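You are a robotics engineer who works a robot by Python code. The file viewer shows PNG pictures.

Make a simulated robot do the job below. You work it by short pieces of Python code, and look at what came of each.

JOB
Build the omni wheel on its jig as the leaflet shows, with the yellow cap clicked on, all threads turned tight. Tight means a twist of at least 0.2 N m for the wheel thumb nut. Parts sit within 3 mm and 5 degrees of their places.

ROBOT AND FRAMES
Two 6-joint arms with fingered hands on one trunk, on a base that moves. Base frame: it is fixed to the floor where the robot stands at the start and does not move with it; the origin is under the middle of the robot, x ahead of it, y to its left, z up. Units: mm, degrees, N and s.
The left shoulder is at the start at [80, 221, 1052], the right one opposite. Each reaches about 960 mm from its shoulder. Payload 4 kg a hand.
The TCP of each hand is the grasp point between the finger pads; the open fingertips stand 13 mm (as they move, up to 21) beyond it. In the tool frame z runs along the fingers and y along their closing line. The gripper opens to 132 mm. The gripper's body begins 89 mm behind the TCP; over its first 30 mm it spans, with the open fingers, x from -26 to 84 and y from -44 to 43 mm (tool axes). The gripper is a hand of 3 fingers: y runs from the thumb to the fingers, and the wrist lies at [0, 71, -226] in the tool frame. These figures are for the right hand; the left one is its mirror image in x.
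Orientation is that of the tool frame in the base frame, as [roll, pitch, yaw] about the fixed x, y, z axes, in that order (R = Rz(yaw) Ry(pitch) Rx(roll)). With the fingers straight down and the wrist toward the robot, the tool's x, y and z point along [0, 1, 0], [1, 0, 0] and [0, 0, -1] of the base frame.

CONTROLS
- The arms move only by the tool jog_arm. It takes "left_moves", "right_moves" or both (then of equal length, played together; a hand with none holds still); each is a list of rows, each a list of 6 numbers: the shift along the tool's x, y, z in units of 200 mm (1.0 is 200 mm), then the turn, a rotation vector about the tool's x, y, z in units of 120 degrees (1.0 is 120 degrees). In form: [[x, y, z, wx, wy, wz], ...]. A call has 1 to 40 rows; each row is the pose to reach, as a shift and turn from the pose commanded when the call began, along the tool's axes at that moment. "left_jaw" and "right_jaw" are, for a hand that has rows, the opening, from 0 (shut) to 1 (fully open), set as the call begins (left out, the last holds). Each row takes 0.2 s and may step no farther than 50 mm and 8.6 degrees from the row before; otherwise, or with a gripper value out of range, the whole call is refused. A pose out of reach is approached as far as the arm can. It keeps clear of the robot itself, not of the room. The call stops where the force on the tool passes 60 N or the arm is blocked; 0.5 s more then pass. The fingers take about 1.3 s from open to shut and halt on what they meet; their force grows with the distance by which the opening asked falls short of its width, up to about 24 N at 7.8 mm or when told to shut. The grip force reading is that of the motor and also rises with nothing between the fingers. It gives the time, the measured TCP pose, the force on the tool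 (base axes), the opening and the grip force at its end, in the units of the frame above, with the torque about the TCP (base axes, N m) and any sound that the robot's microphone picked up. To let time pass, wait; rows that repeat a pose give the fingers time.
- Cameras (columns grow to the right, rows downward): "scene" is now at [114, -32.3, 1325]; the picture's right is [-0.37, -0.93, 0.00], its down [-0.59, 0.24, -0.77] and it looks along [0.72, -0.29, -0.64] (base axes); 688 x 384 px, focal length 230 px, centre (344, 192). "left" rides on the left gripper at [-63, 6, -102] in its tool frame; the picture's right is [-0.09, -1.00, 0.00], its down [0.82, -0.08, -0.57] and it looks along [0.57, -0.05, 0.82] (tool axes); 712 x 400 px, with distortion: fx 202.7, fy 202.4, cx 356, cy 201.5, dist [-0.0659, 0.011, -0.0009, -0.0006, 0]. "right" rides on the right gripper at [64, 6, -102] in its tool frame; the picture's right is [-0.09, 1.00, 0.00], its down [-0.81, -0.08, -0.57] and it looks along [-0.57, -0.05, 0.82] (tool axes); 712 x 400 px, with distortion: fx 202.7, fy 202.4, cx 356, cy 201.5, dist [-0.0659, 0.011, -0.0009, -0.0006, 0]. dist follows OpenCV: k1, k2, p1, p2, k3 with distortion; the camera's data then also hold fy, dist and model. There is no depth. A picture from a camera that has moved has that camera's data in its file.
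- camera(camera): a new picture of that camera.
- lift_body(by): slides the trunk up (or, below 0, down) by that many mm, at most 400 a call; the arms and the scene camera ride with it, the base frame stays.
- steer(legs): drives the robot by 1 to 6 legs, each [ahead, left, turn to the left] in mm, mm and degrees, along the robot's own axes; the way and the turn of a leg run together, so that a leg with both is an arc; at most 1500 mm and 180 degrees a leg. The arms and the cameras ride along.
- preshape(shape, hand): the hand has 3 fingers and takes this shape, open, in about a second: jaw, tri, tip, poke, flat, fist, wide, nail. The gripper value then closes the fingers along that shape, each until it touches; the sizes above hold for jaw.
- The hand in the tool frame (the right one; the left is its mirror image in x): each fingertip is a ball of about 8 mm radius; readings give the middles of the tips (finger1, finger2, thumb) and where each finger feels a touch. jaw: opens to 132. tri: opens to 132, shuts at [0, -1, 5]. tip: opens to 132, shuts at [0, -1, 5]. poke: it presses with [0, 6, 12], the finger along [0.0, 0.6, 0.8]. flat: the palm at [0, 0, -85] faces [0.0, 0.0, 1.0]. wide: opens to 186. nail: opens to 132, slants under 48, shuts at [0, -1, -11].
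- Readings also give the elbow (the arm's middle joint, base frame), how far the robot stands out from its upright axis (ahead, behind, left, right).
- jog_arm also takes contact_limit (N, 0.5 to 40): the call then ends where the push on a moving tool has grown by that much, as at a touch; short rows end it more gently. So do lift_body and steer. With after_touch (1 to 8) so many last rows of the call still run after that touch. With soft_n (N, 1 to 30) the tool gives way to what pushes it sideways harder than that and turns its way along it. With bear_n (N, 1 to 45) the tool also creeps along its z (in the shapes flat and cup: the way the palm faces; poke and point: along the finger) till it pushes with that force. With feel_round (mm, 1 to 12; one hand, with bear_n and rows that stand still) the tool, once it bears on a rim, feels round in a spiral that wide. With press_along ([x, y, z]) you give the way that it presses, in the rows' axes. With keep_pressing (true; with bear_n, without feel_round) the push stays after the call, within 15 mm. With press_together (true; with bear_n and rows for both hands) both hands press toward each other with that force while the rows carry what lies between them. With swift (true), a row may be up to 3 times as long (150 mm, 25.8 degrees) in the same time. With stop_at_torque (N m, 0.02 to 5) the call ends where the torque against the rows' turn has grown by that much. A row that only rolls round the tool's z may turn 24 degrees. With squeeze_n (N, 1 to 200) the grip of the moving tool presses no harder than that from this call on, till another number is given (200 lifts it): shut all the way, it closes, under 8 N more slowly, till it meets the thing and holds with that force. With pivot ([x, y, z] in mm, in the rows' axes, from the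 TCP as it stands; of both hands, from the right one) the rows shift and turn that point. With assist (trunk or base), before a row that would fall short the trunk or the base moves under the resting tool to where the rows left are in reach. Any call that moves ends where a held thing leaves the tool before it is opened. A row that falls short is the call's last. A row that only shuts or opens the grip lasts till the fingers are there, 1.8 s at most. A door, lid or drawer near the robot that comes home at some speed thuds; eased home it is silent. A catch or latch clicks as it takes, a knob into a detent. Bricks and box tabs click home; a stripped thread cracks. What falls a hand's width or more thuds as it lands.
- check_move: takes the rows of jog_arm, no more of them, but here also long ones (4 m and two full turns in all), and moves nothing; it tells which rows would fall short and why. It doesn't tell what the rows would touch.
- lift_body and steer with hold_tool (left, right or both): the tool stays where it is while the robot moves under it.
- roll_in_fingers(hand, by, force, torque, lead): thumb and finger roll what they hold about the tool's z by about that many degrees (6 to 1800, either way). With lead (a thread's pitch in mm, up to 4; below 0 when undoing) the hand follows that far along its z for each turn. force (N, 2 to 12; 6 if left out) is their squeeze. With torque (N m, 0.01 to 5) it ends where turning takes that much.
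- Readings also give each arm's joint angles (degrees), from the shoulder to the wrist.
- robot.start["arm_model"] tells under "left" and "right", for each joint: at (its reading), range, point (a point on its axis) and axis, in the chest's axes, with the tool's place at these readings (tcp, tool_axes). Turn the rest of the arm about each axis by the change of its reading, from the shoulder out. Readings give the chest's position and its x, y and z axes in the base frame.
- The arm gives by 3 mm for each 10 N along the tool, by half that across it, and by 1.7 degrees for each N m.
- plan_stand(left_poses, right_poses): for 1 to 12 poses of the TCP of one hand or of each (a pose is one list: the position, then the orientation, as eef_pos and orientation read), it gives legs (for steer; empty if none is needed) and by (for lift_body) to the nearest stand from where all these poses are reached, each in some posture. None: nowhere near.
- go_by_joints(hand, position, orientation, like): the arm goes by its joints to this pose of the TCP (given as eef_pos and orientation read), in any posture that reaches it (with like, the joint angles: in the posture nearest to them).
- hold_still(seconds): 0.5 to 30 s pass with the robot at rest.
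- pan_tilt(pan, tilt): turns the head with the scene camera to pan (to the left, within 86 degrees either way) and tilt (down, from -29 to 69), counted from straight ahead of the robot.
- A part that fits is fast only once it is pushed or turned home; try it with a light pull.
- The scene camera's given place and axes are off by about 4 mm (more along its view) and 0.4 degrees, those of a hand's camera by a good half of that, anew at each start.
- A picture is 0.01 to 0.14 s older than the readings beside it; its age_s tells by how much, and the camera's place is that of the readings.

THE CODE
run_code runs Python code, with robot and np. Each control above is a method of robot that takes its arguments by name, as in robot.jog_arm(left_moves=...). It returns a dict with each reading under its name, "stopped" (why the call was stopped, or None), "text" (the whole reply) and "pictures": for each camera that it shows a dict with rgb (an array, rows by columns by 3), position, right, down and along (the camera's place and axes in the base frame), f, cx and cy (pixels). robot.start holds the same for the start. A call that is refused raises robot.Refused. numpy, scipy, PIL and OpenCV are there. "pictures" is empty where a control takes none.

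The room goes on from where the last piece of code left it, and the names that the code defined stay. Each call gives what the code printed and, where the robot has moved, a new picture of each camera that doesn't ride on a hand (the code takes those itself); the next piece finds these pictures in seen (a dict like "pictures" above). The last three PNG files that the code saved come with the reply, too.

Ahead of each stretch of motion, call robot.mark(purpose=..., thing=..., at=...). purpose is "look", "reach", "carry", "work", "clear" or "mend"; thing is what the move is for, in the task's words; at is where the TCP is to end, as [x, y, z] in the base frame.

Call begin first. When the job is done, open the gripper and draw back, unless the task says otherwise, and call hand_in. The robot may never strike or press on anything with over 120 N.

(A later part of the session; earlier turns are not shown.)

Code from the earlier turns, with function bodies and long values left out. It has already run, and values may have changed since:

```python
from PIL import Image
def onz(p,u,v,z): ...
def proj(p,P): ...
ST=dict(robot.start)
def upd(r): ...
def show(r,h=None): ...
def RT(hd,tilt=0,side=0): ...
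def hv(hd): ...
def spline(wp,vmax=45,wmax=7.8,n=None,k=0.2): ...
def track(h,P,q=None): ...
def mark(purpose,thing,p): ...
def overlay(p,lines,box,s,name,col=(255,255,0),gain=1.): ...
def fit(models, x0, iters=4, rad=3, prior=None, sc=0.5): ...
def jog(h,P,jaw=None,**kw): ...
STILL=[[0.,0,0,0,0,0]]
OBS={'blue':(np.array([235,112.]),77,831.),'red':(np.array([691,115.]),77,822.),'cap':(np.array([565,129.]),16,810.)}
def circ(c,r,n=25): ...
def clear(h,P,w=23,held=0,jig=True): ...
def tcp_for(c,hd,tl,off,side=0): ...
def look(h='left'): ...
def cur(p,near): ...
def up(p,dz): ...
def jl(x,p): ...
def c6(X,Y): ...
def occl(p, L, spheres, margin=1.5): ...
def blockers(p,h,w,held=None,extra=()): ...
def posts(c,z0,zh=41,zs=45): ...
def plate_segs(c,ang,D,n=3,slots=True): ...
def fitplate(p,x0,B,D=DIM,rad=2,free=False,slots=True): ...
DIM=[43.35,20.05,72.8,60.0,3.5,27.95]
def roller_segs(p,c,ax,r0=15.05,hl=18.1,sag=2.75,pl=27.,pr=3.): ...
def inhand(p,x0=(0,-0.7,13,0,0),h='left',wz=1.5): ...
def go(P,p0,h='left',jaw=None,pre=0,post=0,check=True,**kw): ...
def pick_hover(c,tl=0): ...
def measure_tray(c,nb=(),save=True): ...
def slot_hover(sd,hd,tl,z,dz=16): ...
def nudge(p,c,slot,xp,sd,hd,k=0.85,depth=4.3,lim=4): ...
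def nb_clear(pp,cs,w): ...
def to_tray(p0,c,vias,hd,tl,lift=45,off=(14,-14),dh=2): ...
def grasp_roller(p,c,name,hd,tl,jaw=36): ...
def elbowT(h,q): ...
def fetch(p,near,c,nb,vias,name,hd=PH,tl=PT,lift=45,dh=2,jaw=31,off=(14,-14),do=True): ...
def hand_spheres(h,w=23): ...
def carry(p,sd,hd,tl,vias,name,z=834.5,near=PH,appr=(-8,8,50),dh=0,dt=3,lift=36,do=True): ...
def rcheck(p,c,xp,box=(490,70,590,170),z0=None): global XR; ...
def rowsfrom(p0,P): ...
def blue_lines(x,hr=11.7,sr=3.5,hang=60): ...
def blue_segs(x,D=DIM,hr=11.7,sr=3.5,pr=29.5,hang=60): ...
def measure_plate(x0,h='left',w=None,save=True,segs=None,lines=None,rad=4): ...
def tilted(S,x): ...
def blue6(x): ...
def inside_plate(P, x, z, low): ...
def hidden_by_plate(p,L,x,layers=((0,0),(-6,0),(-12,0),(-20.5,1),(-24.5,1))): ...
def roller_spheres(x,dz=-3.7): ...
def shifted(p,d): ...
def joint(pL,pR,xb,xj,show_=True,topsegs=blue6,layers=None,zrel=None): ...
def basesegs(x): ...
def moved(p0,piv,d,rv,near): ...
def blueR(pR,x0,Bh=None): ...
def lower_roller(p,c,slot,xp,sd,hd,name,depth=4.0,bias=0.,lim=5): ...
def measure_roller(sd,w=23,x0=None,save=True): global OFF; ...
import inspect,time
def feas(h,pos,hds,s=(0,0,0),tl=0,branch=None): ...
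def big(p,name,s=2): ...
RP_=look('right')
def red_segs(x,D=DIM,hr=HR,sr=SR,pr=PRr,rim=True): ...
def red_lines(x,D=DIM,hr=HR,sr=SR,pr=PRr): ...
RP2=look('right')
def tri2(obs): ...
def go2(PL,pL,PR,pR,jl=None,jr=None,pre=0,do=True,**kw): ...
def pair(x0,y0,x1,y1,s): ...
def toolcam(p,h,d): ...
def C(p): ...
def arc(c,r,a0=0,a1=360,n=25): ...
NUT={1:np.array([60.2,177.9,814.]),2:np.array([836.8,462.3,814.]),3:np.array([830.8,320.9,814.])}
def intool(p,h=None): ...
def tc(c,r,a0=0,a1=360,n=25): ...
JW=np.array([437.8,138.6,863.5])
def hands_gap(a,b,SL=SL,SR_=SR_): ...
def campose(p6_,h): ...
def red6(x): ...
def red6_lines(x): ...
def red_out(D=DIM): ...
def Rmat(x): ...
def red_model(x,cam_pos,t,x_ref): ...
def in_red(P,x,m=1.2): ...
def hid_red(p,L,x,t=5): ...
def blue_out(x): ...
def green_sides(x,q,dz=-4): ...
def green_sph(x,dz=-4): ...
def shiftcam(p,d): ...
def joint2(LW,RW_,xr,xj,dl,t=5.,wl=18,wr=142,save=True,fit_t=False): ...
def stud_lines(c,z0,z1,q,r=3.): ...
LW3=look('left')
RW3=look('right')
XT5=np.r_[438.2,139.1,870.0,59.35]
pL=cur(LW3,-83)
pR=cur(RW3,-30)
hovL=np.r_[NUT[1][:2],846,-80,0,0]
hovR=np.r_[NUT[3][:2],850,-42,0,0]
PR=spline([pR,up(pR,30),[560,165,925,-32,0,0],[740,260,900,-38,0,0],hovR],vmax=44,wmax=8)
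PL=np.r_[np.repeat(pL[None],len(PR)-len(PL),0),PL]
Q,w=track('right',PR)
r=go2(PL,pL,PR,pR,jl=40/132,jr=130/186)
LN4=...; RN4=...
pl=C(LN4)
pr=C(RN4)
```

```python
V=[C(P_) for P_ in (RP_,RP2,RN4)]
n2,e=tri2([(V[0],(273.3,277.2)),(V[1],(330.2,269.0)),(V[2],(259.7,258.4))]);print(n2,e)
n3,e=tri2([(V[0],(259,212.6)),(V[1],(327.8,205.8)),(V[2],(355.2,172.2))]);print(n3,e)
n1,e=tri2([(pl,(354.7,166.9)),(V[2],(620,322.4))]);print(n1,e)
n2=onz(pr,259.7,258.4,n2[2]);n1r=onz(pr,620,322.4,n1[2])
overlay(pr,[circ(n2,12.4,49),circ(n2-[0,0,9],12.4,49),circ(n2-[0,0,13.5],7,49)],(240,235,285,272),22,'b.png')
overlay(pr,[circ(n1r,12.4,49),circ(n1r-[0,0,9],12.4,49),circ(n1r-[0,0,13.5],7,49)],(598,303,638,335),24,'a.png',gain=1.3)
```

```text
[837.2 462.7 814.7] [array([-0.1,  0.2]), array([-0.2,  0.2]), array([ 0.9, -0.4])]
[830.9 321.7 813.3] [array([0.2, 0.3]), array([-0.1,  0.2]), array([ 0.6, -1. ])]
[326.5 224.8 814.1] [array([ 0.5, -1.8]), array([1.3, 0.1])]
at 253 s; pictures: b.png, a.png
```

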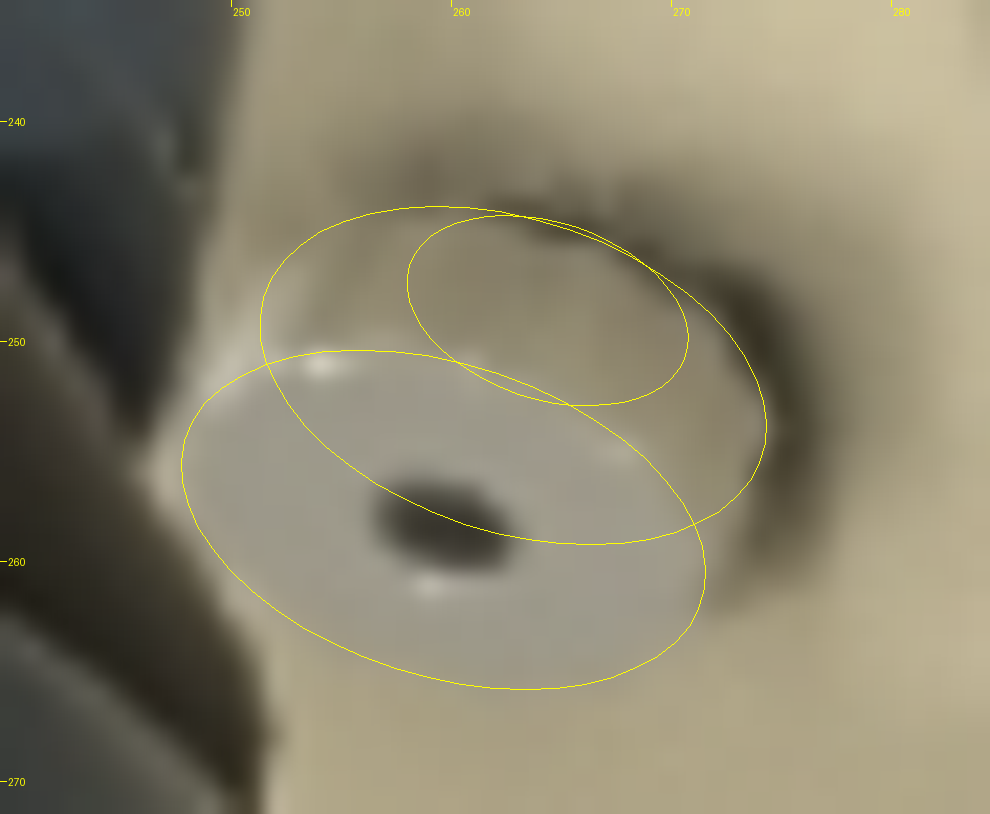

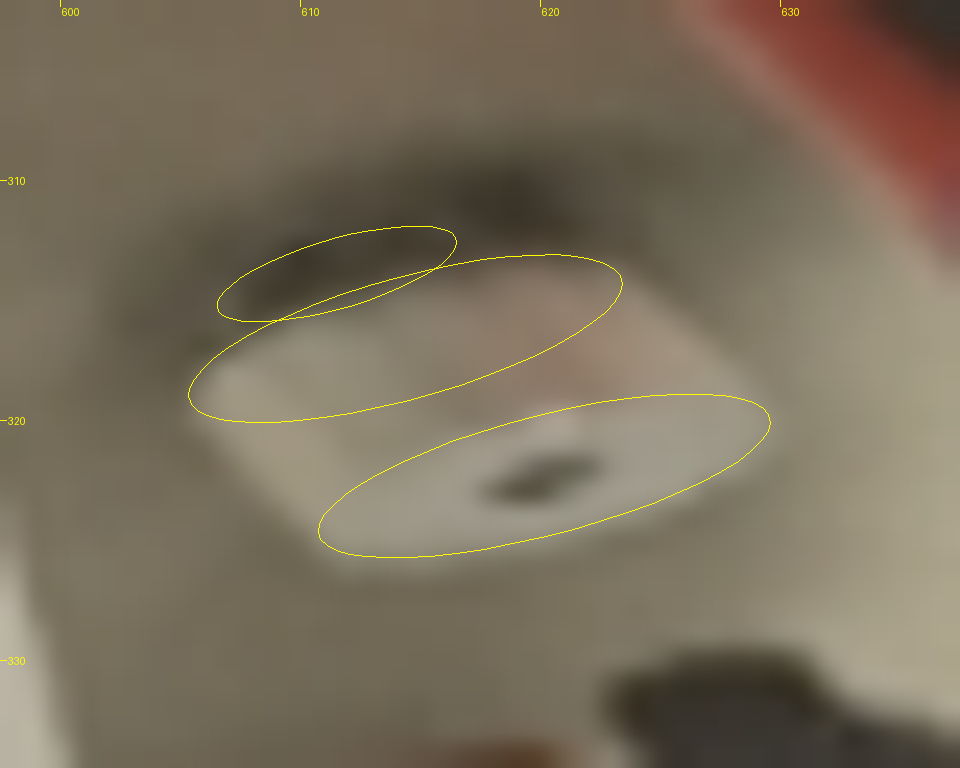

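```python
def down_to(h,p0,c,hd,name,zt=800.,jaw=None,purpose='reach',yoff=1.0):
    g=np.r_[c[:2],zt+12.8,hd,0,0];g[:3]-=RT(hd)@[0,yoff,0];H=p0[2]-g[2]
    zs=[H*.25,H*.55,H-8,H-5,H-3,H-1.5,H,H+1.3,H+2.6,H+1.6]
    P=np.array([np.r_[p0[:2]+(g-p0)[:2]*min(1,(i+1)/1.5),p0[2]-z,p0[3:]+(g-p0)[3:]*min(1,(i+1)/1.5)] for i,z in enumerate(zs)])
    mark(purpose,name,g)
    r=go(P,p0,h=h,jaw=jaw,contact_limit=2,after_touch=1);time.sleep(.4)
    return look(h)
NUT[1]=onz(pl,354.7,166.9,813)
LN5=down_to('left',cur(LN4,-80),NUT[1],-80,'thumb nut',purpose='mend')
print(cur(LN5,-80),ST['left_fingertips']);overlay(LN5,[],(290,140,410,225),9,'a.png',gain=1.6)
```

```text
t 256.4 stopped None
left [760.5, -131.3, 815.7] [-180.0, 0.2, 164.5] F [-0.2, 0.5, 0.3] M [-0.03, 0.01, -0.02] w 39.3 g 0.2 q [11.5, -14.8, 0.0, 86.5, 41.4, -76.6, 77.0]
   >> ["left joints allow a turn about the tool's z of: [270.0, -60.0]", 'a touch in row 9; it went on from row 10']
[326.4 224.9 813.2 -79.7  -0.    0.3] [[-12.2, 28.6, 5.7], [12.0, 27.5, 4.6], [0.1, -28.8, 3.9]]
at 256 s; pictures: scene, a.png
```

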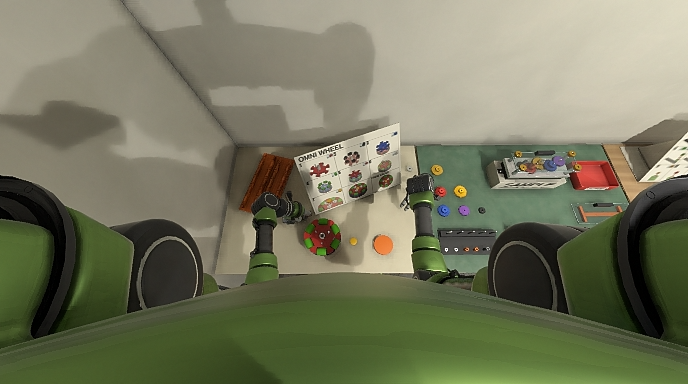

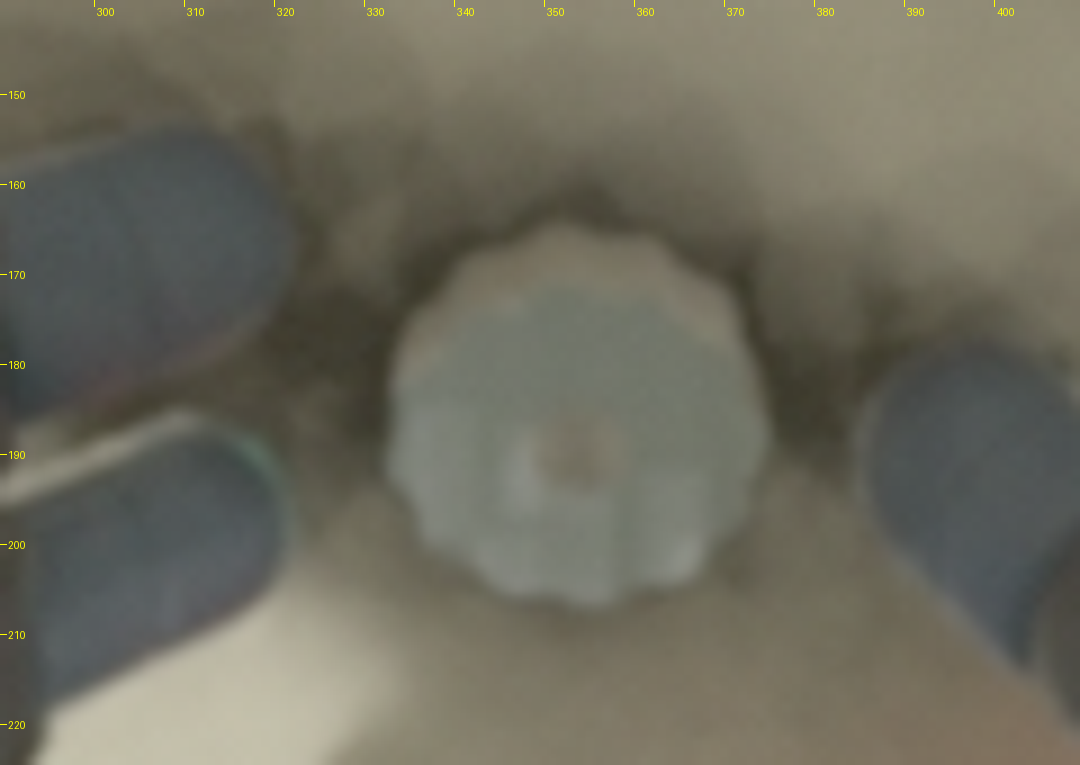

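```python
r=jog('left',STILL,jaw=0,squeeze_n=5);show(r,'left');print(ST['left_fingertips']);time.sleep(.3)
LN6=look('left');overlay(LN6,[],(290,140,410,225),9,'a.png',gain=1.6)
p0=cur(LN6,-80)
stud=np.r_[JW[:2],880.5]+30*hv(180-.15)
hov=np.r_[stud[:2],880.5+13.5+6,-78,0,0];hov[:3]-=RT(-78)@[0,1,0]
P=spline([p0,up(p0,20),[338,212,885,-79,0,0],[395,152,908,-78,0,0],hov],vmax=36,wmax=7)
heldn=np.array([[0,1,5,13.]])
Q,w=track('left',P);print(clear('left',P,18,held=heldn),w);print(np.c_[P,Q]);print(robot.check_move(left_moves=rowsfrom(p0,np.r_[P,[up(hov,-18)]]))['text'])
```

```text
t 257.8 stopped None
left [761.0, -131.5, 815.6] [-180.0, 0.1, 164.5] F [0.8, 0.5, 0.2] M [0.03, 0.0, 0.01] w 19.7 g 5.3 q [11.5, -14.7, 0.0, 86.5, 41.4, -76.7, 77.1]
   >> ['left_mean force: [0.24, -0.09, 0.22]', 'left_touch: [[-7.8, 13.0, 5.7], [8.3, 13.5, 5.4], [-0.5, -10.9, 3.7]]', 'right_mean force: [-0.07, 0.11, -0.03]', "left joints allow a turn about the tool's z of: [270.0, -60.0]"]
[[-12.0, 16.3, 4.8], [12.5, 18.3, 5.5], [-0.3, -17.9, 4.5]]
{'leaf': (37.3, 0), 'wheel': (1.0, 8), 'hub': (12.4, 7), 'stud': (1.5, 8)} 2.7043807974955762e-11
[[327.2 224.4 825.4 -79.7   0.    0.1  11.5 -15.1   0.   88.4  41.1 -77.9  78.3]
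 [327.9 223.6 846.6 -79.7   0.    0.1  11.3 -16.5   0.   93.2  40.7 -80.5  80.7]
 [334.3 216.3 876.8 -79.2   0.    0.   10.2 -19.1   0.  100.5  40.3 -83.   85.1]
 [350.8 198.1 895.7 -78.6   0.    0.    6.8 -22.9   0.  106.4  40.3 -82.1  89.5]
 [371.9 175.9 904.4 -78.2   0.    0.    1.6 -26.8   0.  110.4  40.2 -78.5  93.9]
 [393.9 153.1 908.  -78.    0.    0.   -5.3 -30.3   0.  113.   39.8 -73.3  98.9]
 [416.4 130.6 906.3 -78.    0.    0.  -14.2 -33.    0.  114.1  38.9 -66.5 105. ]
 [431.3 116.  902.7 -78.    0.    0.  -21.1 -34.2   0.  114.   37.9 -61.3 110. ]
 [438.7 108.8 900.  -78.    0.    0.  -24.8 -34.6   0.  113.8  37.1 -58.5 112.9]]
every row is in reach
left fingertips at the last pose, as now bent (base frame): [[623.0, -169.0, 877.0], [600.0, -162.0, 877.0], [603.0, -200.0, 878.0]]
at 258 s; pictures: scene, a.png
```

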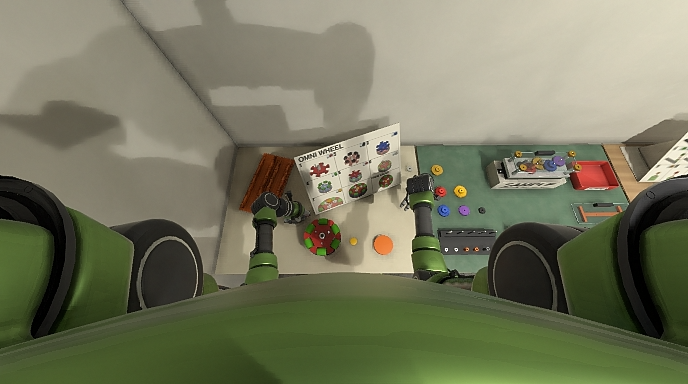

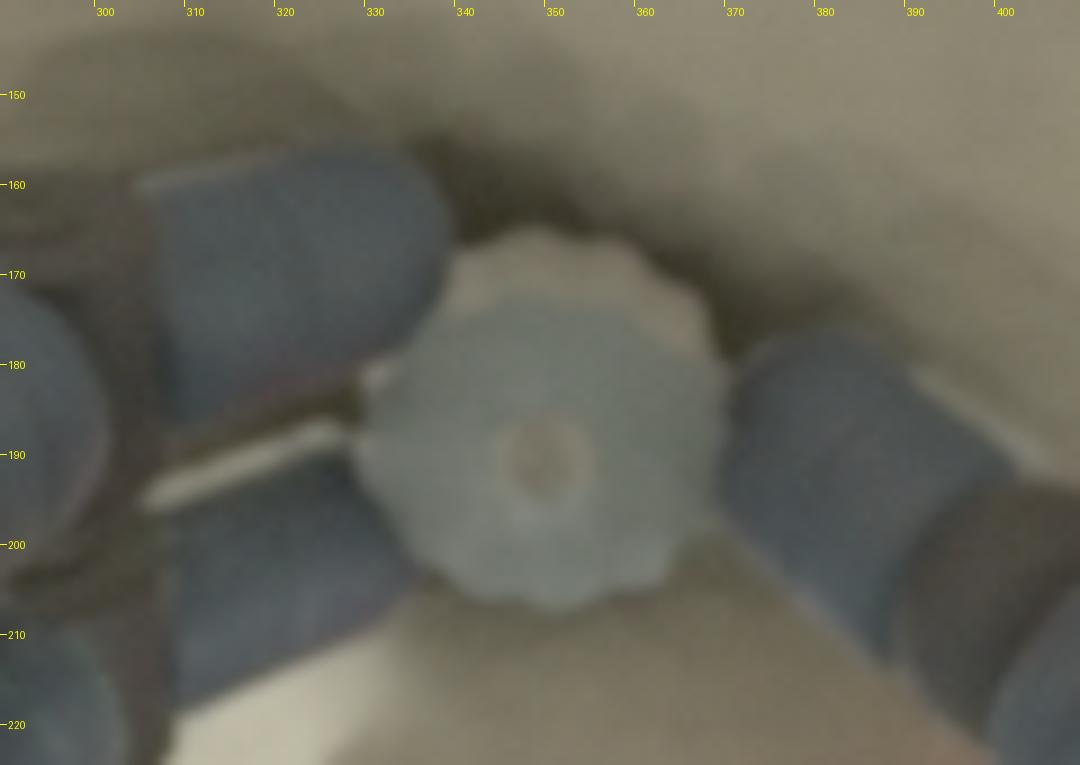

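```python
hov=np.r_[stud[:2],901,-78,0,0];hov[:3]-=RT(-78)@[0.3,2.4,0]
P=spline([p0,up(p0,20),[338,212,885,-79,0,0],[395,152,908,-78,0,0],hov],vmax=36,wmax=7)
mark('carry','thumb nut',hov);go(P,p0);time.sleep(.5)
LS=look('left');print(cur(LS,-78));overlay(LS,[],(220,30,500,290),4,'a.png',gain=1.5)
```

```text
t 260.4 stopped None
left [609.7, -185.2, 902.9] [-179.8, 0.2, 166.2] F [0.1, -0.6, -0.3] M [-0.01, -0.01, 0.01] w 18.0 g 5.1 q [-25.3, -34.8, 0.0, 114.3, 37.0, -58.3, 113.2]
   >> ['left_touch: [[-7.9, 12.5, 4.9], [7.8, 13.1, 5.5], [0.2, -11.1, 4.3]]', "left joints allow a turn about the tool's z of: [90.0, -30.0]"]
[440.7 109.9 901.1 -78.2   0.2   0.2]
at 260 s; pictures: scene, a.png
```

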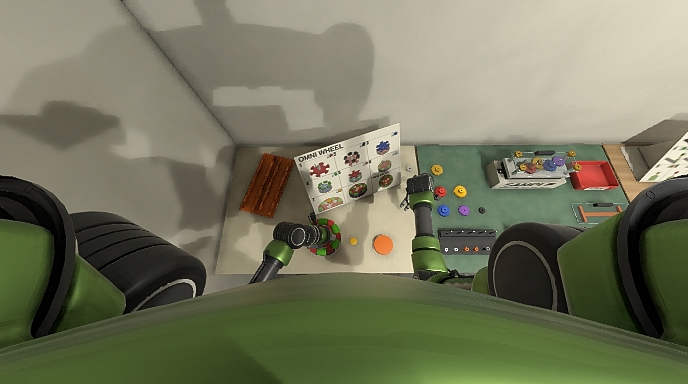

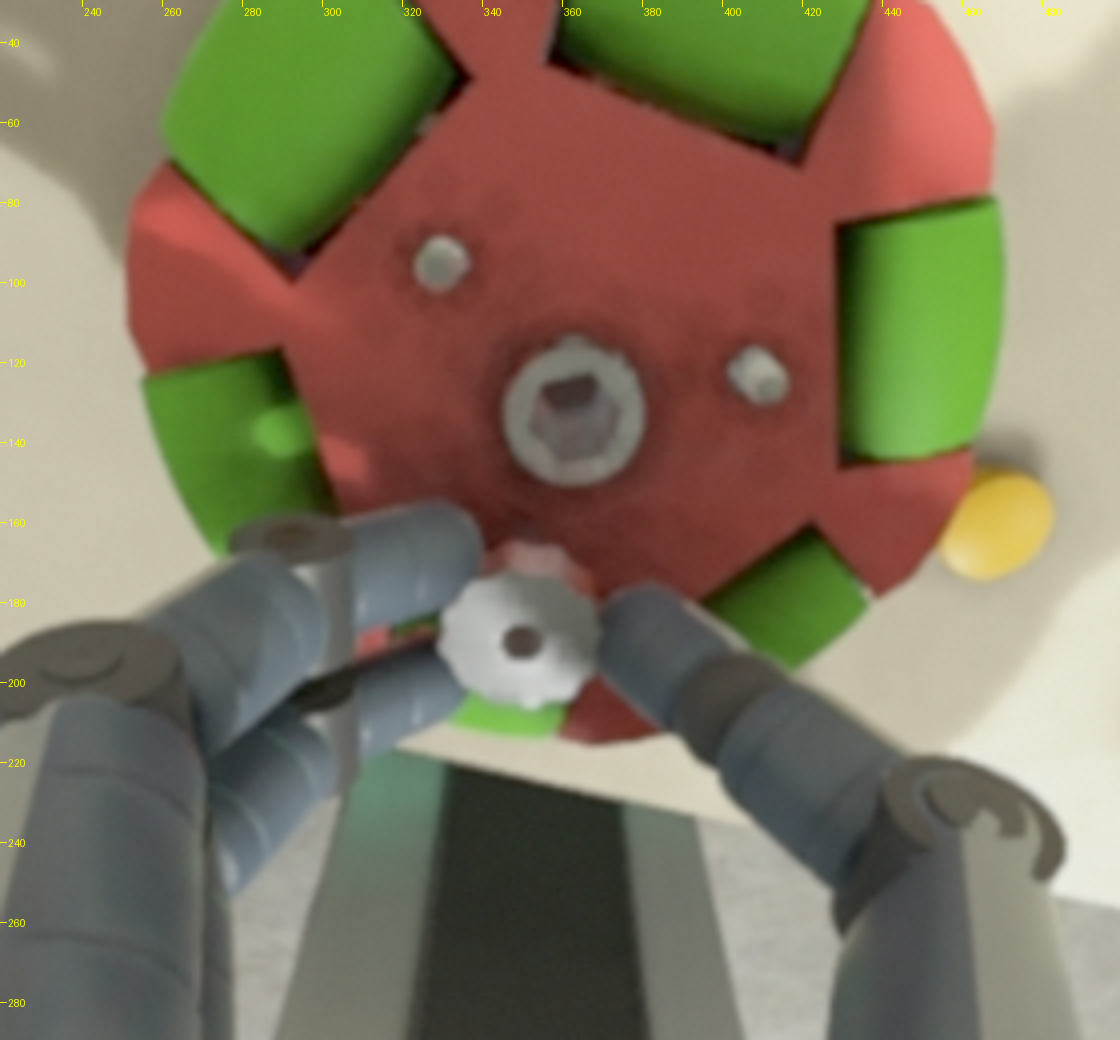

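```python
NUTS_ON=[]
def top_segs(x):
    c=np.array(x[:3]);S=list(plate_segs(c,x[3],DIM,slots=False))
    for k in range(6):
        for a in np.linspace(-6,6,4):S.append([c+DIM[2]*hv(x[3]+30+60*k+a+j) for j in(-.5,0,.5)])
    for a in np.arange(0,360,15):S.append([c+[0,0,7.3]+11*hv(a+j) for j in(-4,0,4)])
    return np.array(S)
def stud_at(x,a): return np.r_[x[:2],x[2]+11.3]+30*hv(a+(x[3]-59.35)-.15)
def fit_top(p,x0,w,held=True):
    h=p['hand'];pc=C(p);B=blockers(pc,h,w)
    if held:B=np.r_[B,[np.r_[pc['T']+pc['R']@[0,2,5],13.5]]]
    for a in NUTS_ON:B=np.r_[B,[np.r_[stud_at(x0,a)-[0,0,3],13.5]]]
    x=np.array(x0,float)
    for rad in(4,2):
        S=top_segs(x)[:,1];k=~occl(pc,S,B,2)&~occl(pc,S,green_sph(np.r_[x[:2],x[2]-5.5,x[3]])*[1,1,1,1.0],-.5)
        n=6*30;P=S[:n]-x[:3]
        # drop top edges whose wall faces the camera at a grazing angle (double edges)
        x,qq=fit([(lambda x:pc,lambda x,q:top_segs(x)[k])],x,iters=5,rad=rad,sc=.35)
    return pc,x,qq,k
def nut_outline(x,ra=12.55,rb=11.6):
    S=[]
    for i in range(24):
        a0=np.radians(x[3]+15*i);a1=a0+np.radians(15);r0,r1=(ra,rb) if i%2==0 else (rb,ra)
        A=np.array([r0*np.cos(a0),r0*np.sin(a0),0]);B=np.array([r1*np.cos(a1),r1*np.sin(a1),0])
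        for t in(.3,.7):S.append([x[:3]+A+(B-A)*(t+j) for j in(-.1,0,.1)])
    return np.array(S)
def nut_segs(x,q,side,ra=12.55,rb=11.6):
    S=nut_outline(x,ra,rb);S2=S[side]+[0,0,9.]
    H=np.array([[x[:3]+3.2*np.array([np.cos(a+j),np.sin(a+j),0]) for j in(-.1,0,.1)] for a in np.radians(np.arange(0,360,30))])
    return np.r_[S,S2,H]
def fit_nut(p,uv,z0=1.,xprior=0.,wx=1.,w=18):
    h=p['hand'];q=intool(p);best=None
    B=np.array([np.r_[t,8.3] for t in ST[h+'_fingertips']])
    for ph in(0,7.5,15,22.5):
        x=np.r_[onz(q,*uv,z0),ph];S=nut_outline(x)[:,1];sg=1 if h=='right' else -1
        side=(S[:,0]-x[0])*sg>7
        k=~occl(q,nut_segs(x,q,side)[:,1],B,-.8)
        x,qq=fit([(lambda x:q,lambda x,q:nut_segs(x,q,side)[k])],x,iters=5,rad=2,sc=.4,prior=lambda x:np.repeat((x[0]-xprior)*.3*wx,10))
        if best is None or qq[1]<best[1][1]:best=x,qq,side,k
    x,qq,side,k=best
    return q,x,qq,nut_segs(x,q,side)[k]
pc,xt,qq,k=fit_top(LS,XT5,18);print(xt.round(2),qq)
overlay(pc,list(top_segs(xt)[k])+[circ(stud_at(xt,a),3) for a in(60,180,-60)],(240,30,490,230),4.6,'a.png',gain=1.5)
for wx in(0,1):
    q,xn,qq,L=fit_nut(LS,(349.9,190.2),wx=wx);print(xn.round(2),qq)
overlay(q,list(L),(320,155,385,215),15,'b.png',gain=1.2)
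st=pc['R'].T@(stud_at(xt,180)-pc['T']);print('stud in tool',st.round(2))
```

```text
[438.6 136.7 868.7  58.7] (157, 0.27)
[ -0.6   2.4  -0.6 -11.4] (81, 0.24)
[ -0.4   2.4  -0.4 -11.7] (81, 0.24)
stud in tool [ 2.7  3.2 21. ]
at 260 s; pictures: a.png, b.png
```

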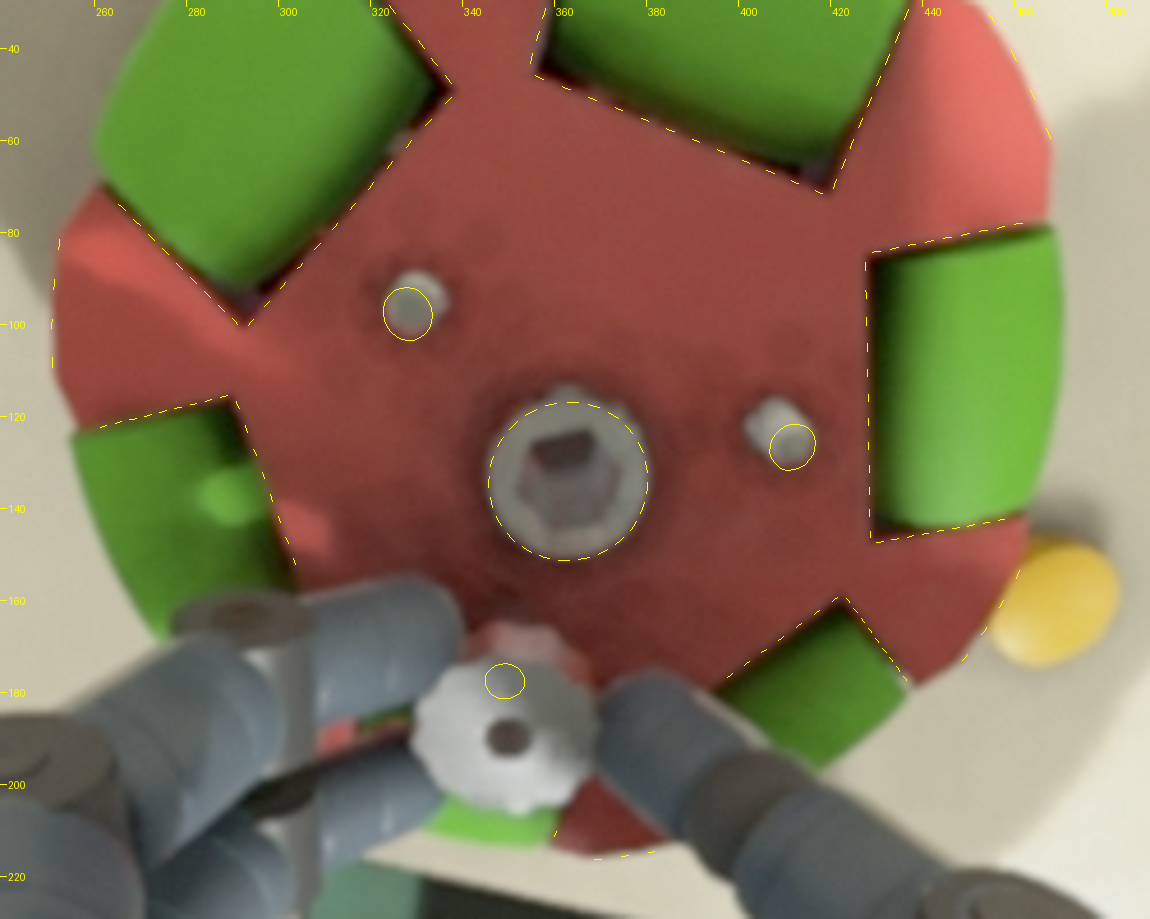

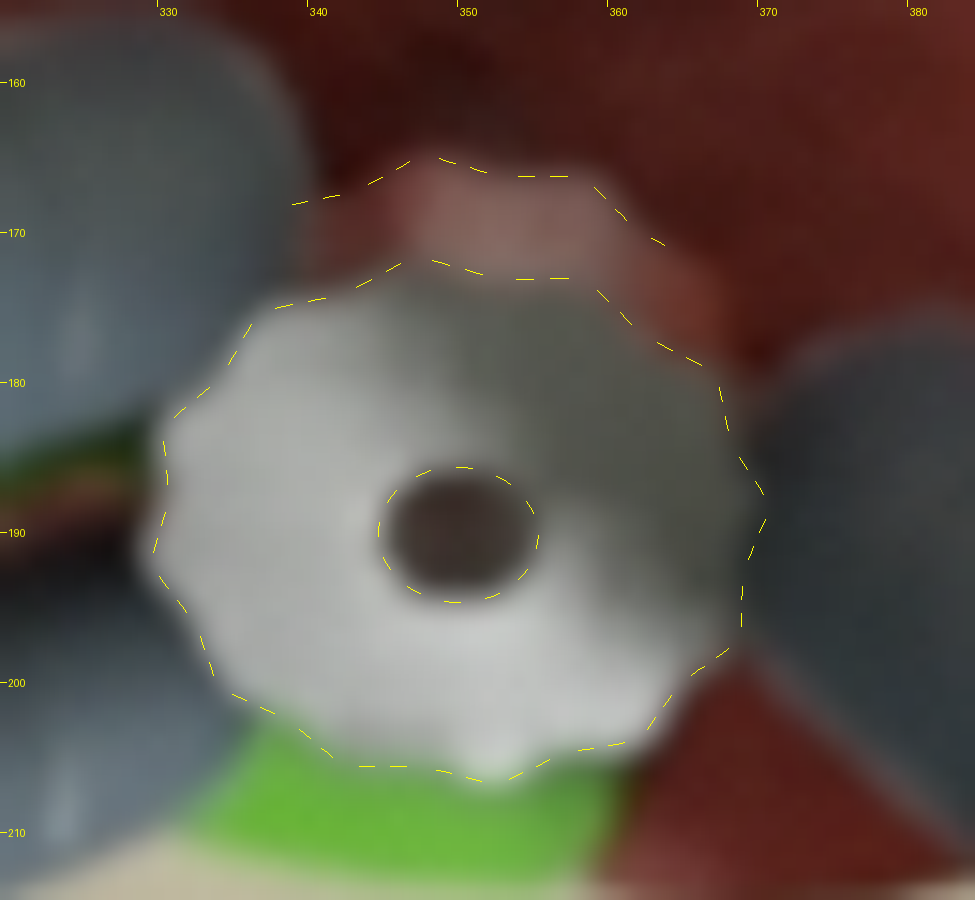

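```python
im=Image.new('RGB',(1200,600))
for i,a in enumerate((60,-60)):
    s_=np.r_[xt[:2],xt[2]+11.3]+30*hv(a-.15);m=proj(pc,s_)[0].astype(int)
    im.paste(overlay(pc,[circ(s_,3),circ(s_,2.2),circ(s_-[0,0,11.3],3)],(m[0]-12,m[1]-14,m[0]+12,m[1]+10),25,'a.png',gain=1.0),(600*i,0))
im.save('a.png')
```

```text
at 260 s; pictures: a.png
```

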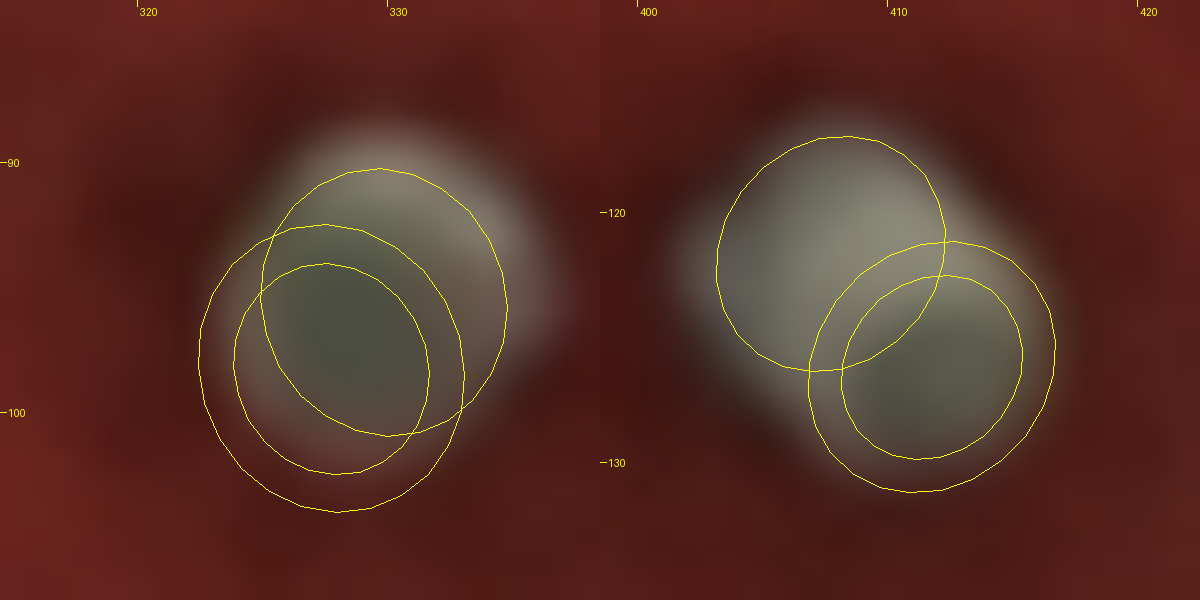

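```python
def stud_sil(c,q,r=3.1,H=11.3):
    v=c-q['position'];v[2]=0;a=np.degrees(np.arctan2(-v[0],v[1]));S=[]
    for b in np.linspace(-80,80,9):
        S.append([c-[0,0,.6]+r*hv(a+b+j) for j in(-5,0,5)]);S.append([c-[0,0,H]-r*hv(a+b+j) for j in(-5,0,5)])
    return S
def fit_studs(pc,xt,vis,z=None):
    def lf(x,q):
        S=[]
        for a in vis:S+=stud_sil(np.r_[x[:2],xt[2]+11.3]+30*hv(a+x[2]),q,x[3])
        v=np.r_[x[:2]-q['position'][:2]];a0=np.degrees(np.arctan2(-v[0],v[1]))
        for a in np.linspace(-120,120,17):S.append([np.r_[x[:2],xt[2]+7.3]+x[4]*hv(a0+a+j) for j in(-4,0,4)])
        return np.array(S)
    x,qq=fit([(lambda x:pc,lf)],np.r_[xt[:2],-.5,3.1,11],iters=5,rad=2,sc=.35)
    return x,qq,lf(x,pc)
xs,qq,L=fit_studs(pc,xt,(60,-60));print(xs.round(2).tolist(),qq,xt.round(2).tolist())
overlay(pc,list(L),(315,82,425,158),10,'a.png',gain=1.3)
tg=np.r_[xs[:2],xt[2]+11.3]+30*hv(180+xs[2]);print(tg,pc['R'].T@(tg-pc['T']))
```

```text
[438.41, 137.18, -1.02, 2.92, 11.03] (53, 0.13) [438.58, 136.69, 868.71, 58.73]
[437.9 107.2 880. ] [ 2.1  3.4 21. ]
at 260 s; pictures: a.png
```

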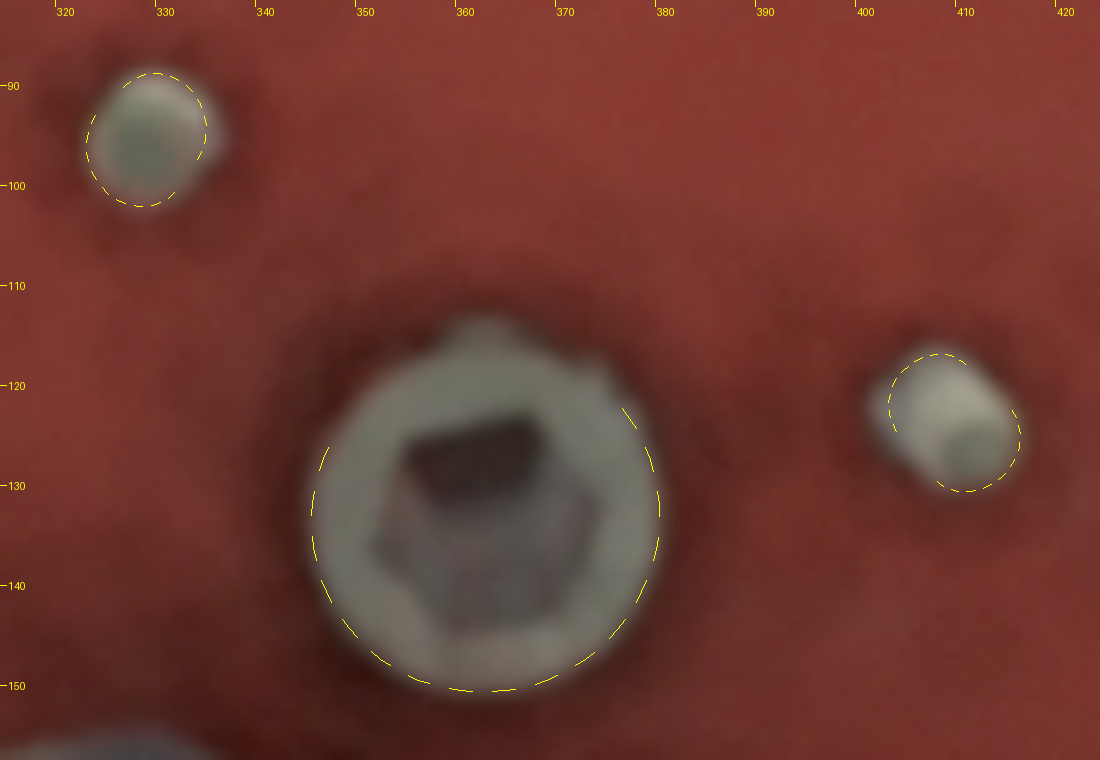

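```python
def set_nut(h,st,xn,extra=7.,lim=2):
    d=st[:2]-xn[:2];H=st[2]-(xn[2]+13)
    zs=[max(.3,(H-3.5)/2),max(.6,H-3.5),H-2,H-.7]+list(np.arange(H+.7,H+extra+.1,1.5))
    rows=[[d[0]/200,d[1]/200,z/200,0,0,0] for z in zs]
    r=jog(h,rows,contact_limit=lim);show(r,h);time.sleep(.4);return look(h)
st=pc['R'].T@(tg-pc['T'])
mark('carry','thumb nut',np.r_[tg[:2],890])
LS2=set_nut('left',st,xn)
def nut_state(p,xt,a,vis,xn,save=True):
    pc,xt,qq,k=fit_top(p,xt,18);xs,q2,L=fit_studs(pc,xt,vis) if vis else (np.r_[xt[:2],xt[3]-59.7],None,[])
    tg=np.r_[xs[:2],xt[2]+11.3]+30*hv(a+xs[2]);st=pc['R'].T@(tg-pc['T'])
    q,xn,q3,Ln=fit_nut(p,proj(intool(p),xn[:3])[0],z0=xn[2],wx=.5)
    print('top',xt.round(2).tolist(),qq,'studs',np.round(xs,2).tolist(),q2,'| nut',xn.round(2).tolist(),q3,'stud',st.round(2).tolist(),'| off',(st-xn[:3])[:2].round(2).tolist(),'nut top over plate %.2f'%(st[2]+11.3-xn[2]))
    if save:
        m=proj(pc,xt[:3])[0];overlay(pc,list(top_segs(xt)[k])+list(L),(m[0]-130,max(0,m[1]-110),m[0]+130,m[1]+110),4.4,'a.png',gain=1.4);overlay(q,list(Ln),(310,145,400,225),11,'b.png',gain=1.2)
    return xt,xn,st
xt2,xn2,st2=nut_state(LS2,xt,180,(60,-60),xn)
```

```text
t 261.8 stopped stopped in row 5 (left hand): the force on the tool changed by as much as was asked; the commanded pose now lies on the row's line, as far along as the tool got
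left [605.6, -183.1, 895.8] [-179.7, 0.2, 166.2] F [1.7, -1.3, -1.3] M [0.0, -0.02, 0.01] w 17.3 g 4.6 q [-25.4, -35.0, 0.0, 113.3, 37.5, -57.2, 112.4]
   >> ['left_touch: [[-8.5, 11.7, 4.4], [8.3, 11.6, 6.0], [0.5, -10.8, 4.2]]', "left joints allow a turn about the tool's z of: [90.0, -30.0]", "stopped in row 5 (left hand): the force on the tool changed by as much as was asked; the commanded pose now lies on the row's line, as far along as the tool got"]
top [437.07, 137.19, 869.66, 58.87] (154, 0.34) studs [436.91, 137.73, -1.01, 2.83, 11.1] (53, 0.13) | nut [0.44, 1.78, 1.49, 16.6] (80, 0.35) stud [-0.53, 1.88, 14.86] | off [-0.96, 0.1] nut top over plate 24.66
at 262 s; pictures: scene, a.png, b.png
```

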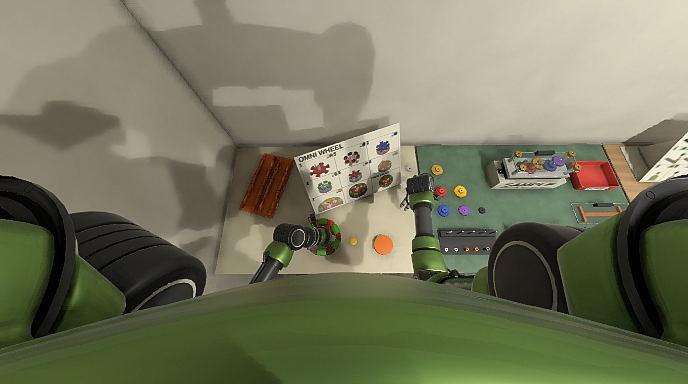

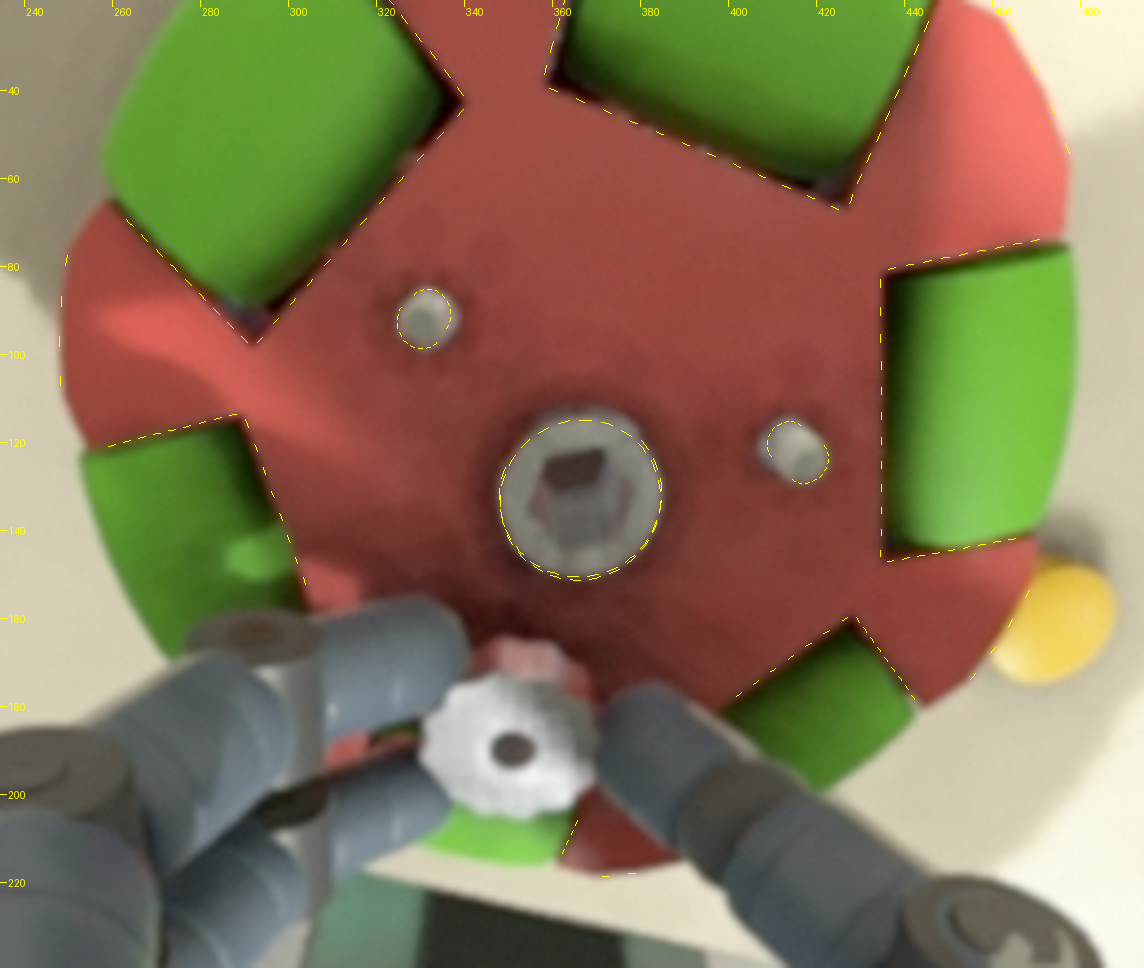

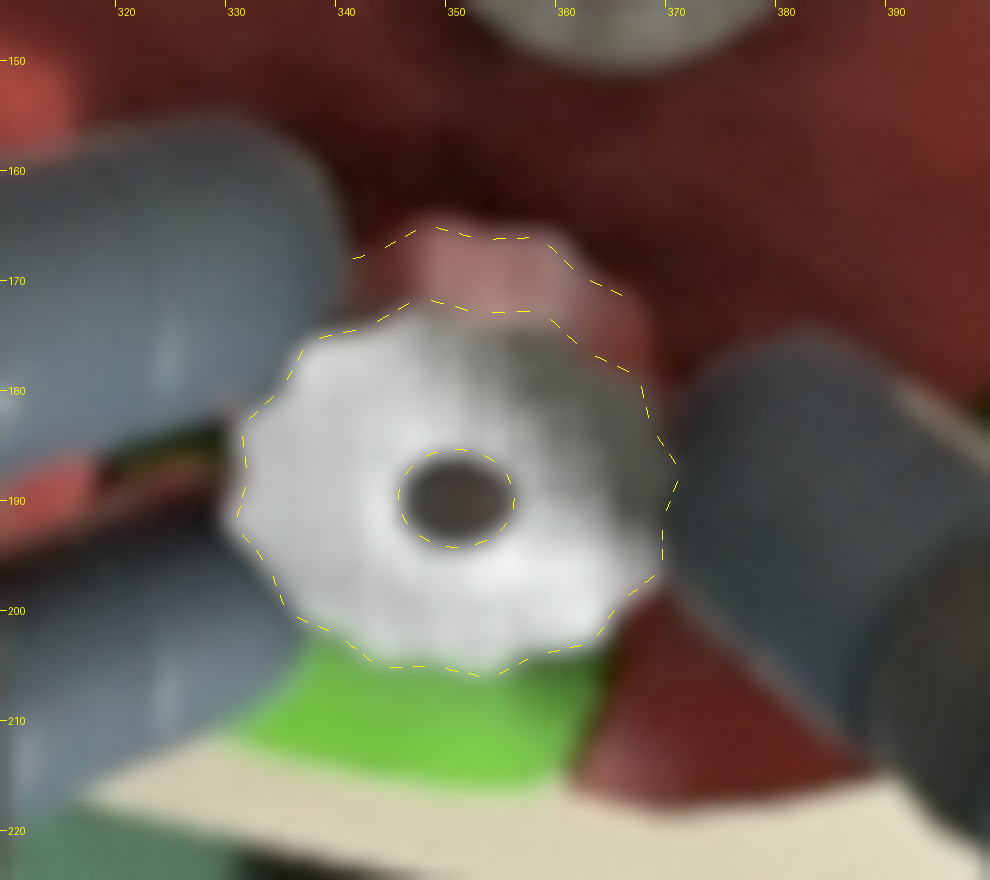

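```python
r=upd(robot.hold_still(seconds=0.5));show(r,'left')
LS3=look('left');im=Image.new('RGB',(1260,480))
for i,q in enumerate((LN6,LS,LS3)): im.paste(overlay(q,[],(318,150,388,230),6,'c.png',gain=1.3),(420*i,0))
im.save('c.png')
R_=look('right');m=proj(C(R_),np.array([438,108,885.]))[0];print(m)
```

```text
t 262.4 stopped None
left [605.7, -183.2, 895.9] [-179.7, 0.2, 166.2] F [1.2, -0.5, -0.6] M [-0.02, -0.03, 0.0] w 17.0 g 4.5 q [-25.4, -35.0, 0.0, 113.3, 37.5, -57.2, 112.4]
   >> ['left_mean force: [1.52, -1.3, -0.21]', 'left_touch: [[-7.3, 11.8, 6.5], [7.6, 11.5, 4.6], [0.1, -11.5, 3.7]]', 'right_mean force: [0.37, 0.29, -0.19]']
[1097.4  385.9]
at 262 s; pictures: scene, c.png
```

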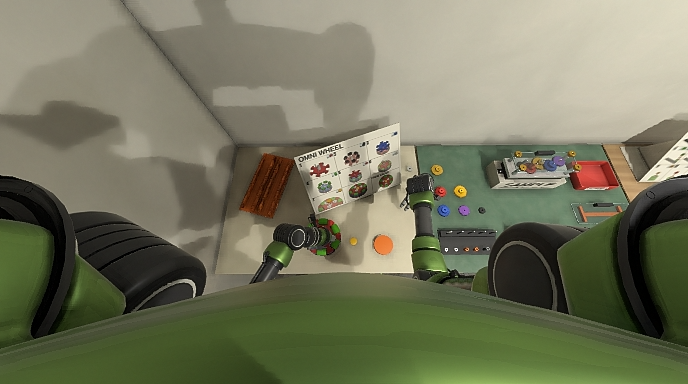

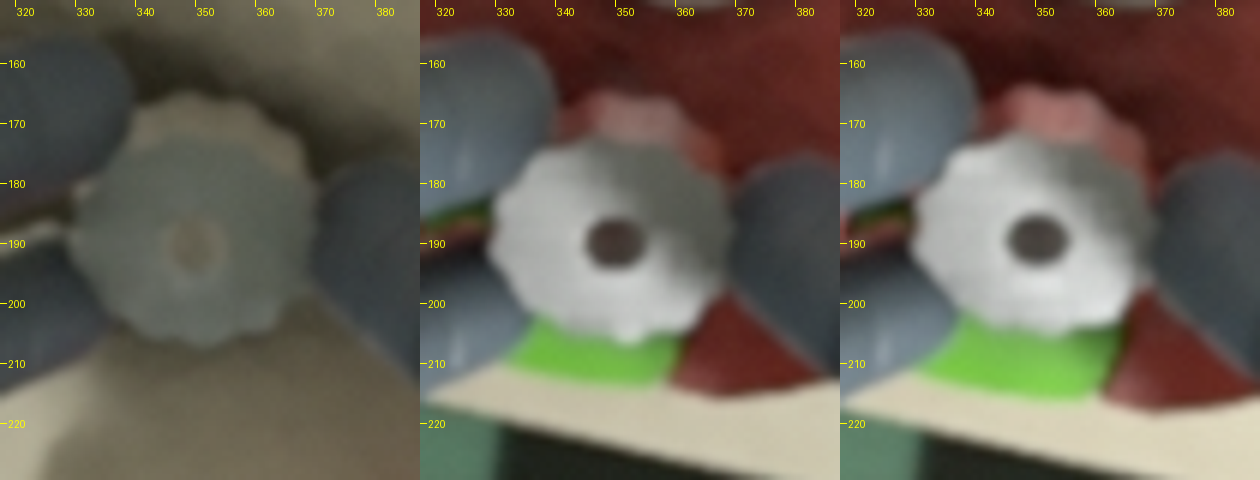

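```python
mark('work','thumb nut',np.r_[tg[:2],890])
rows=[[-0.75/200,0.1/200,z/200,0,0,0] for z in (0.3,1.0,2,3,4,5,6,7)]
r=jog('left',rows,contact_limit=3.5);show(r,'left');time.sleep(.4);LS4=look('left')
xt3,xn3,st3=nut_state(LS4,xt2,180,(60,-60),xn2)
```

```text
t 264.5 stopped stopped in row 8 (left hand): the force on the tool changed by as much as was asked; the commanded pose now lies on the row's line, as far along as the tool got
left [607.1, -183.1, 890.7] [-179.8, 0.2, 166.2] F [1.3, -0.1, -1.7] M [-0.03, -0.01, -0.01] w 17.4 g 5.4 q [-25.2, -34.6, 0.0, 112.2, 37.7, -56.9, 111.8]
   >> ['left_touch: [[-8.3, 12.1, 5.1], [7.6, 12.3, 5.2], [-0.7, -10.9, 4.5]]', "left joints allow a turn about the tool's z of: [90.0, -30.0]", "stopped in row 8 (left hand): the force on the tool changed by as much as was asked; the commanded pose now lies on the row's line, as far along as the tool got"]
top [438.58, 137.5, 870.15, 58.86] (155, 0.36) studs [438.49, 138.03, -0.92, 2.81, 11.09] (51, 0.14) | nut [-1.78, 1.96, -1.14, 17.83] (83, 0.24) stud [0.58, 1.89, 9.95] | off [2.36, -0.07] nut top over plate 22.40
at 265 s; pictures: scene, a.png, b.png
```

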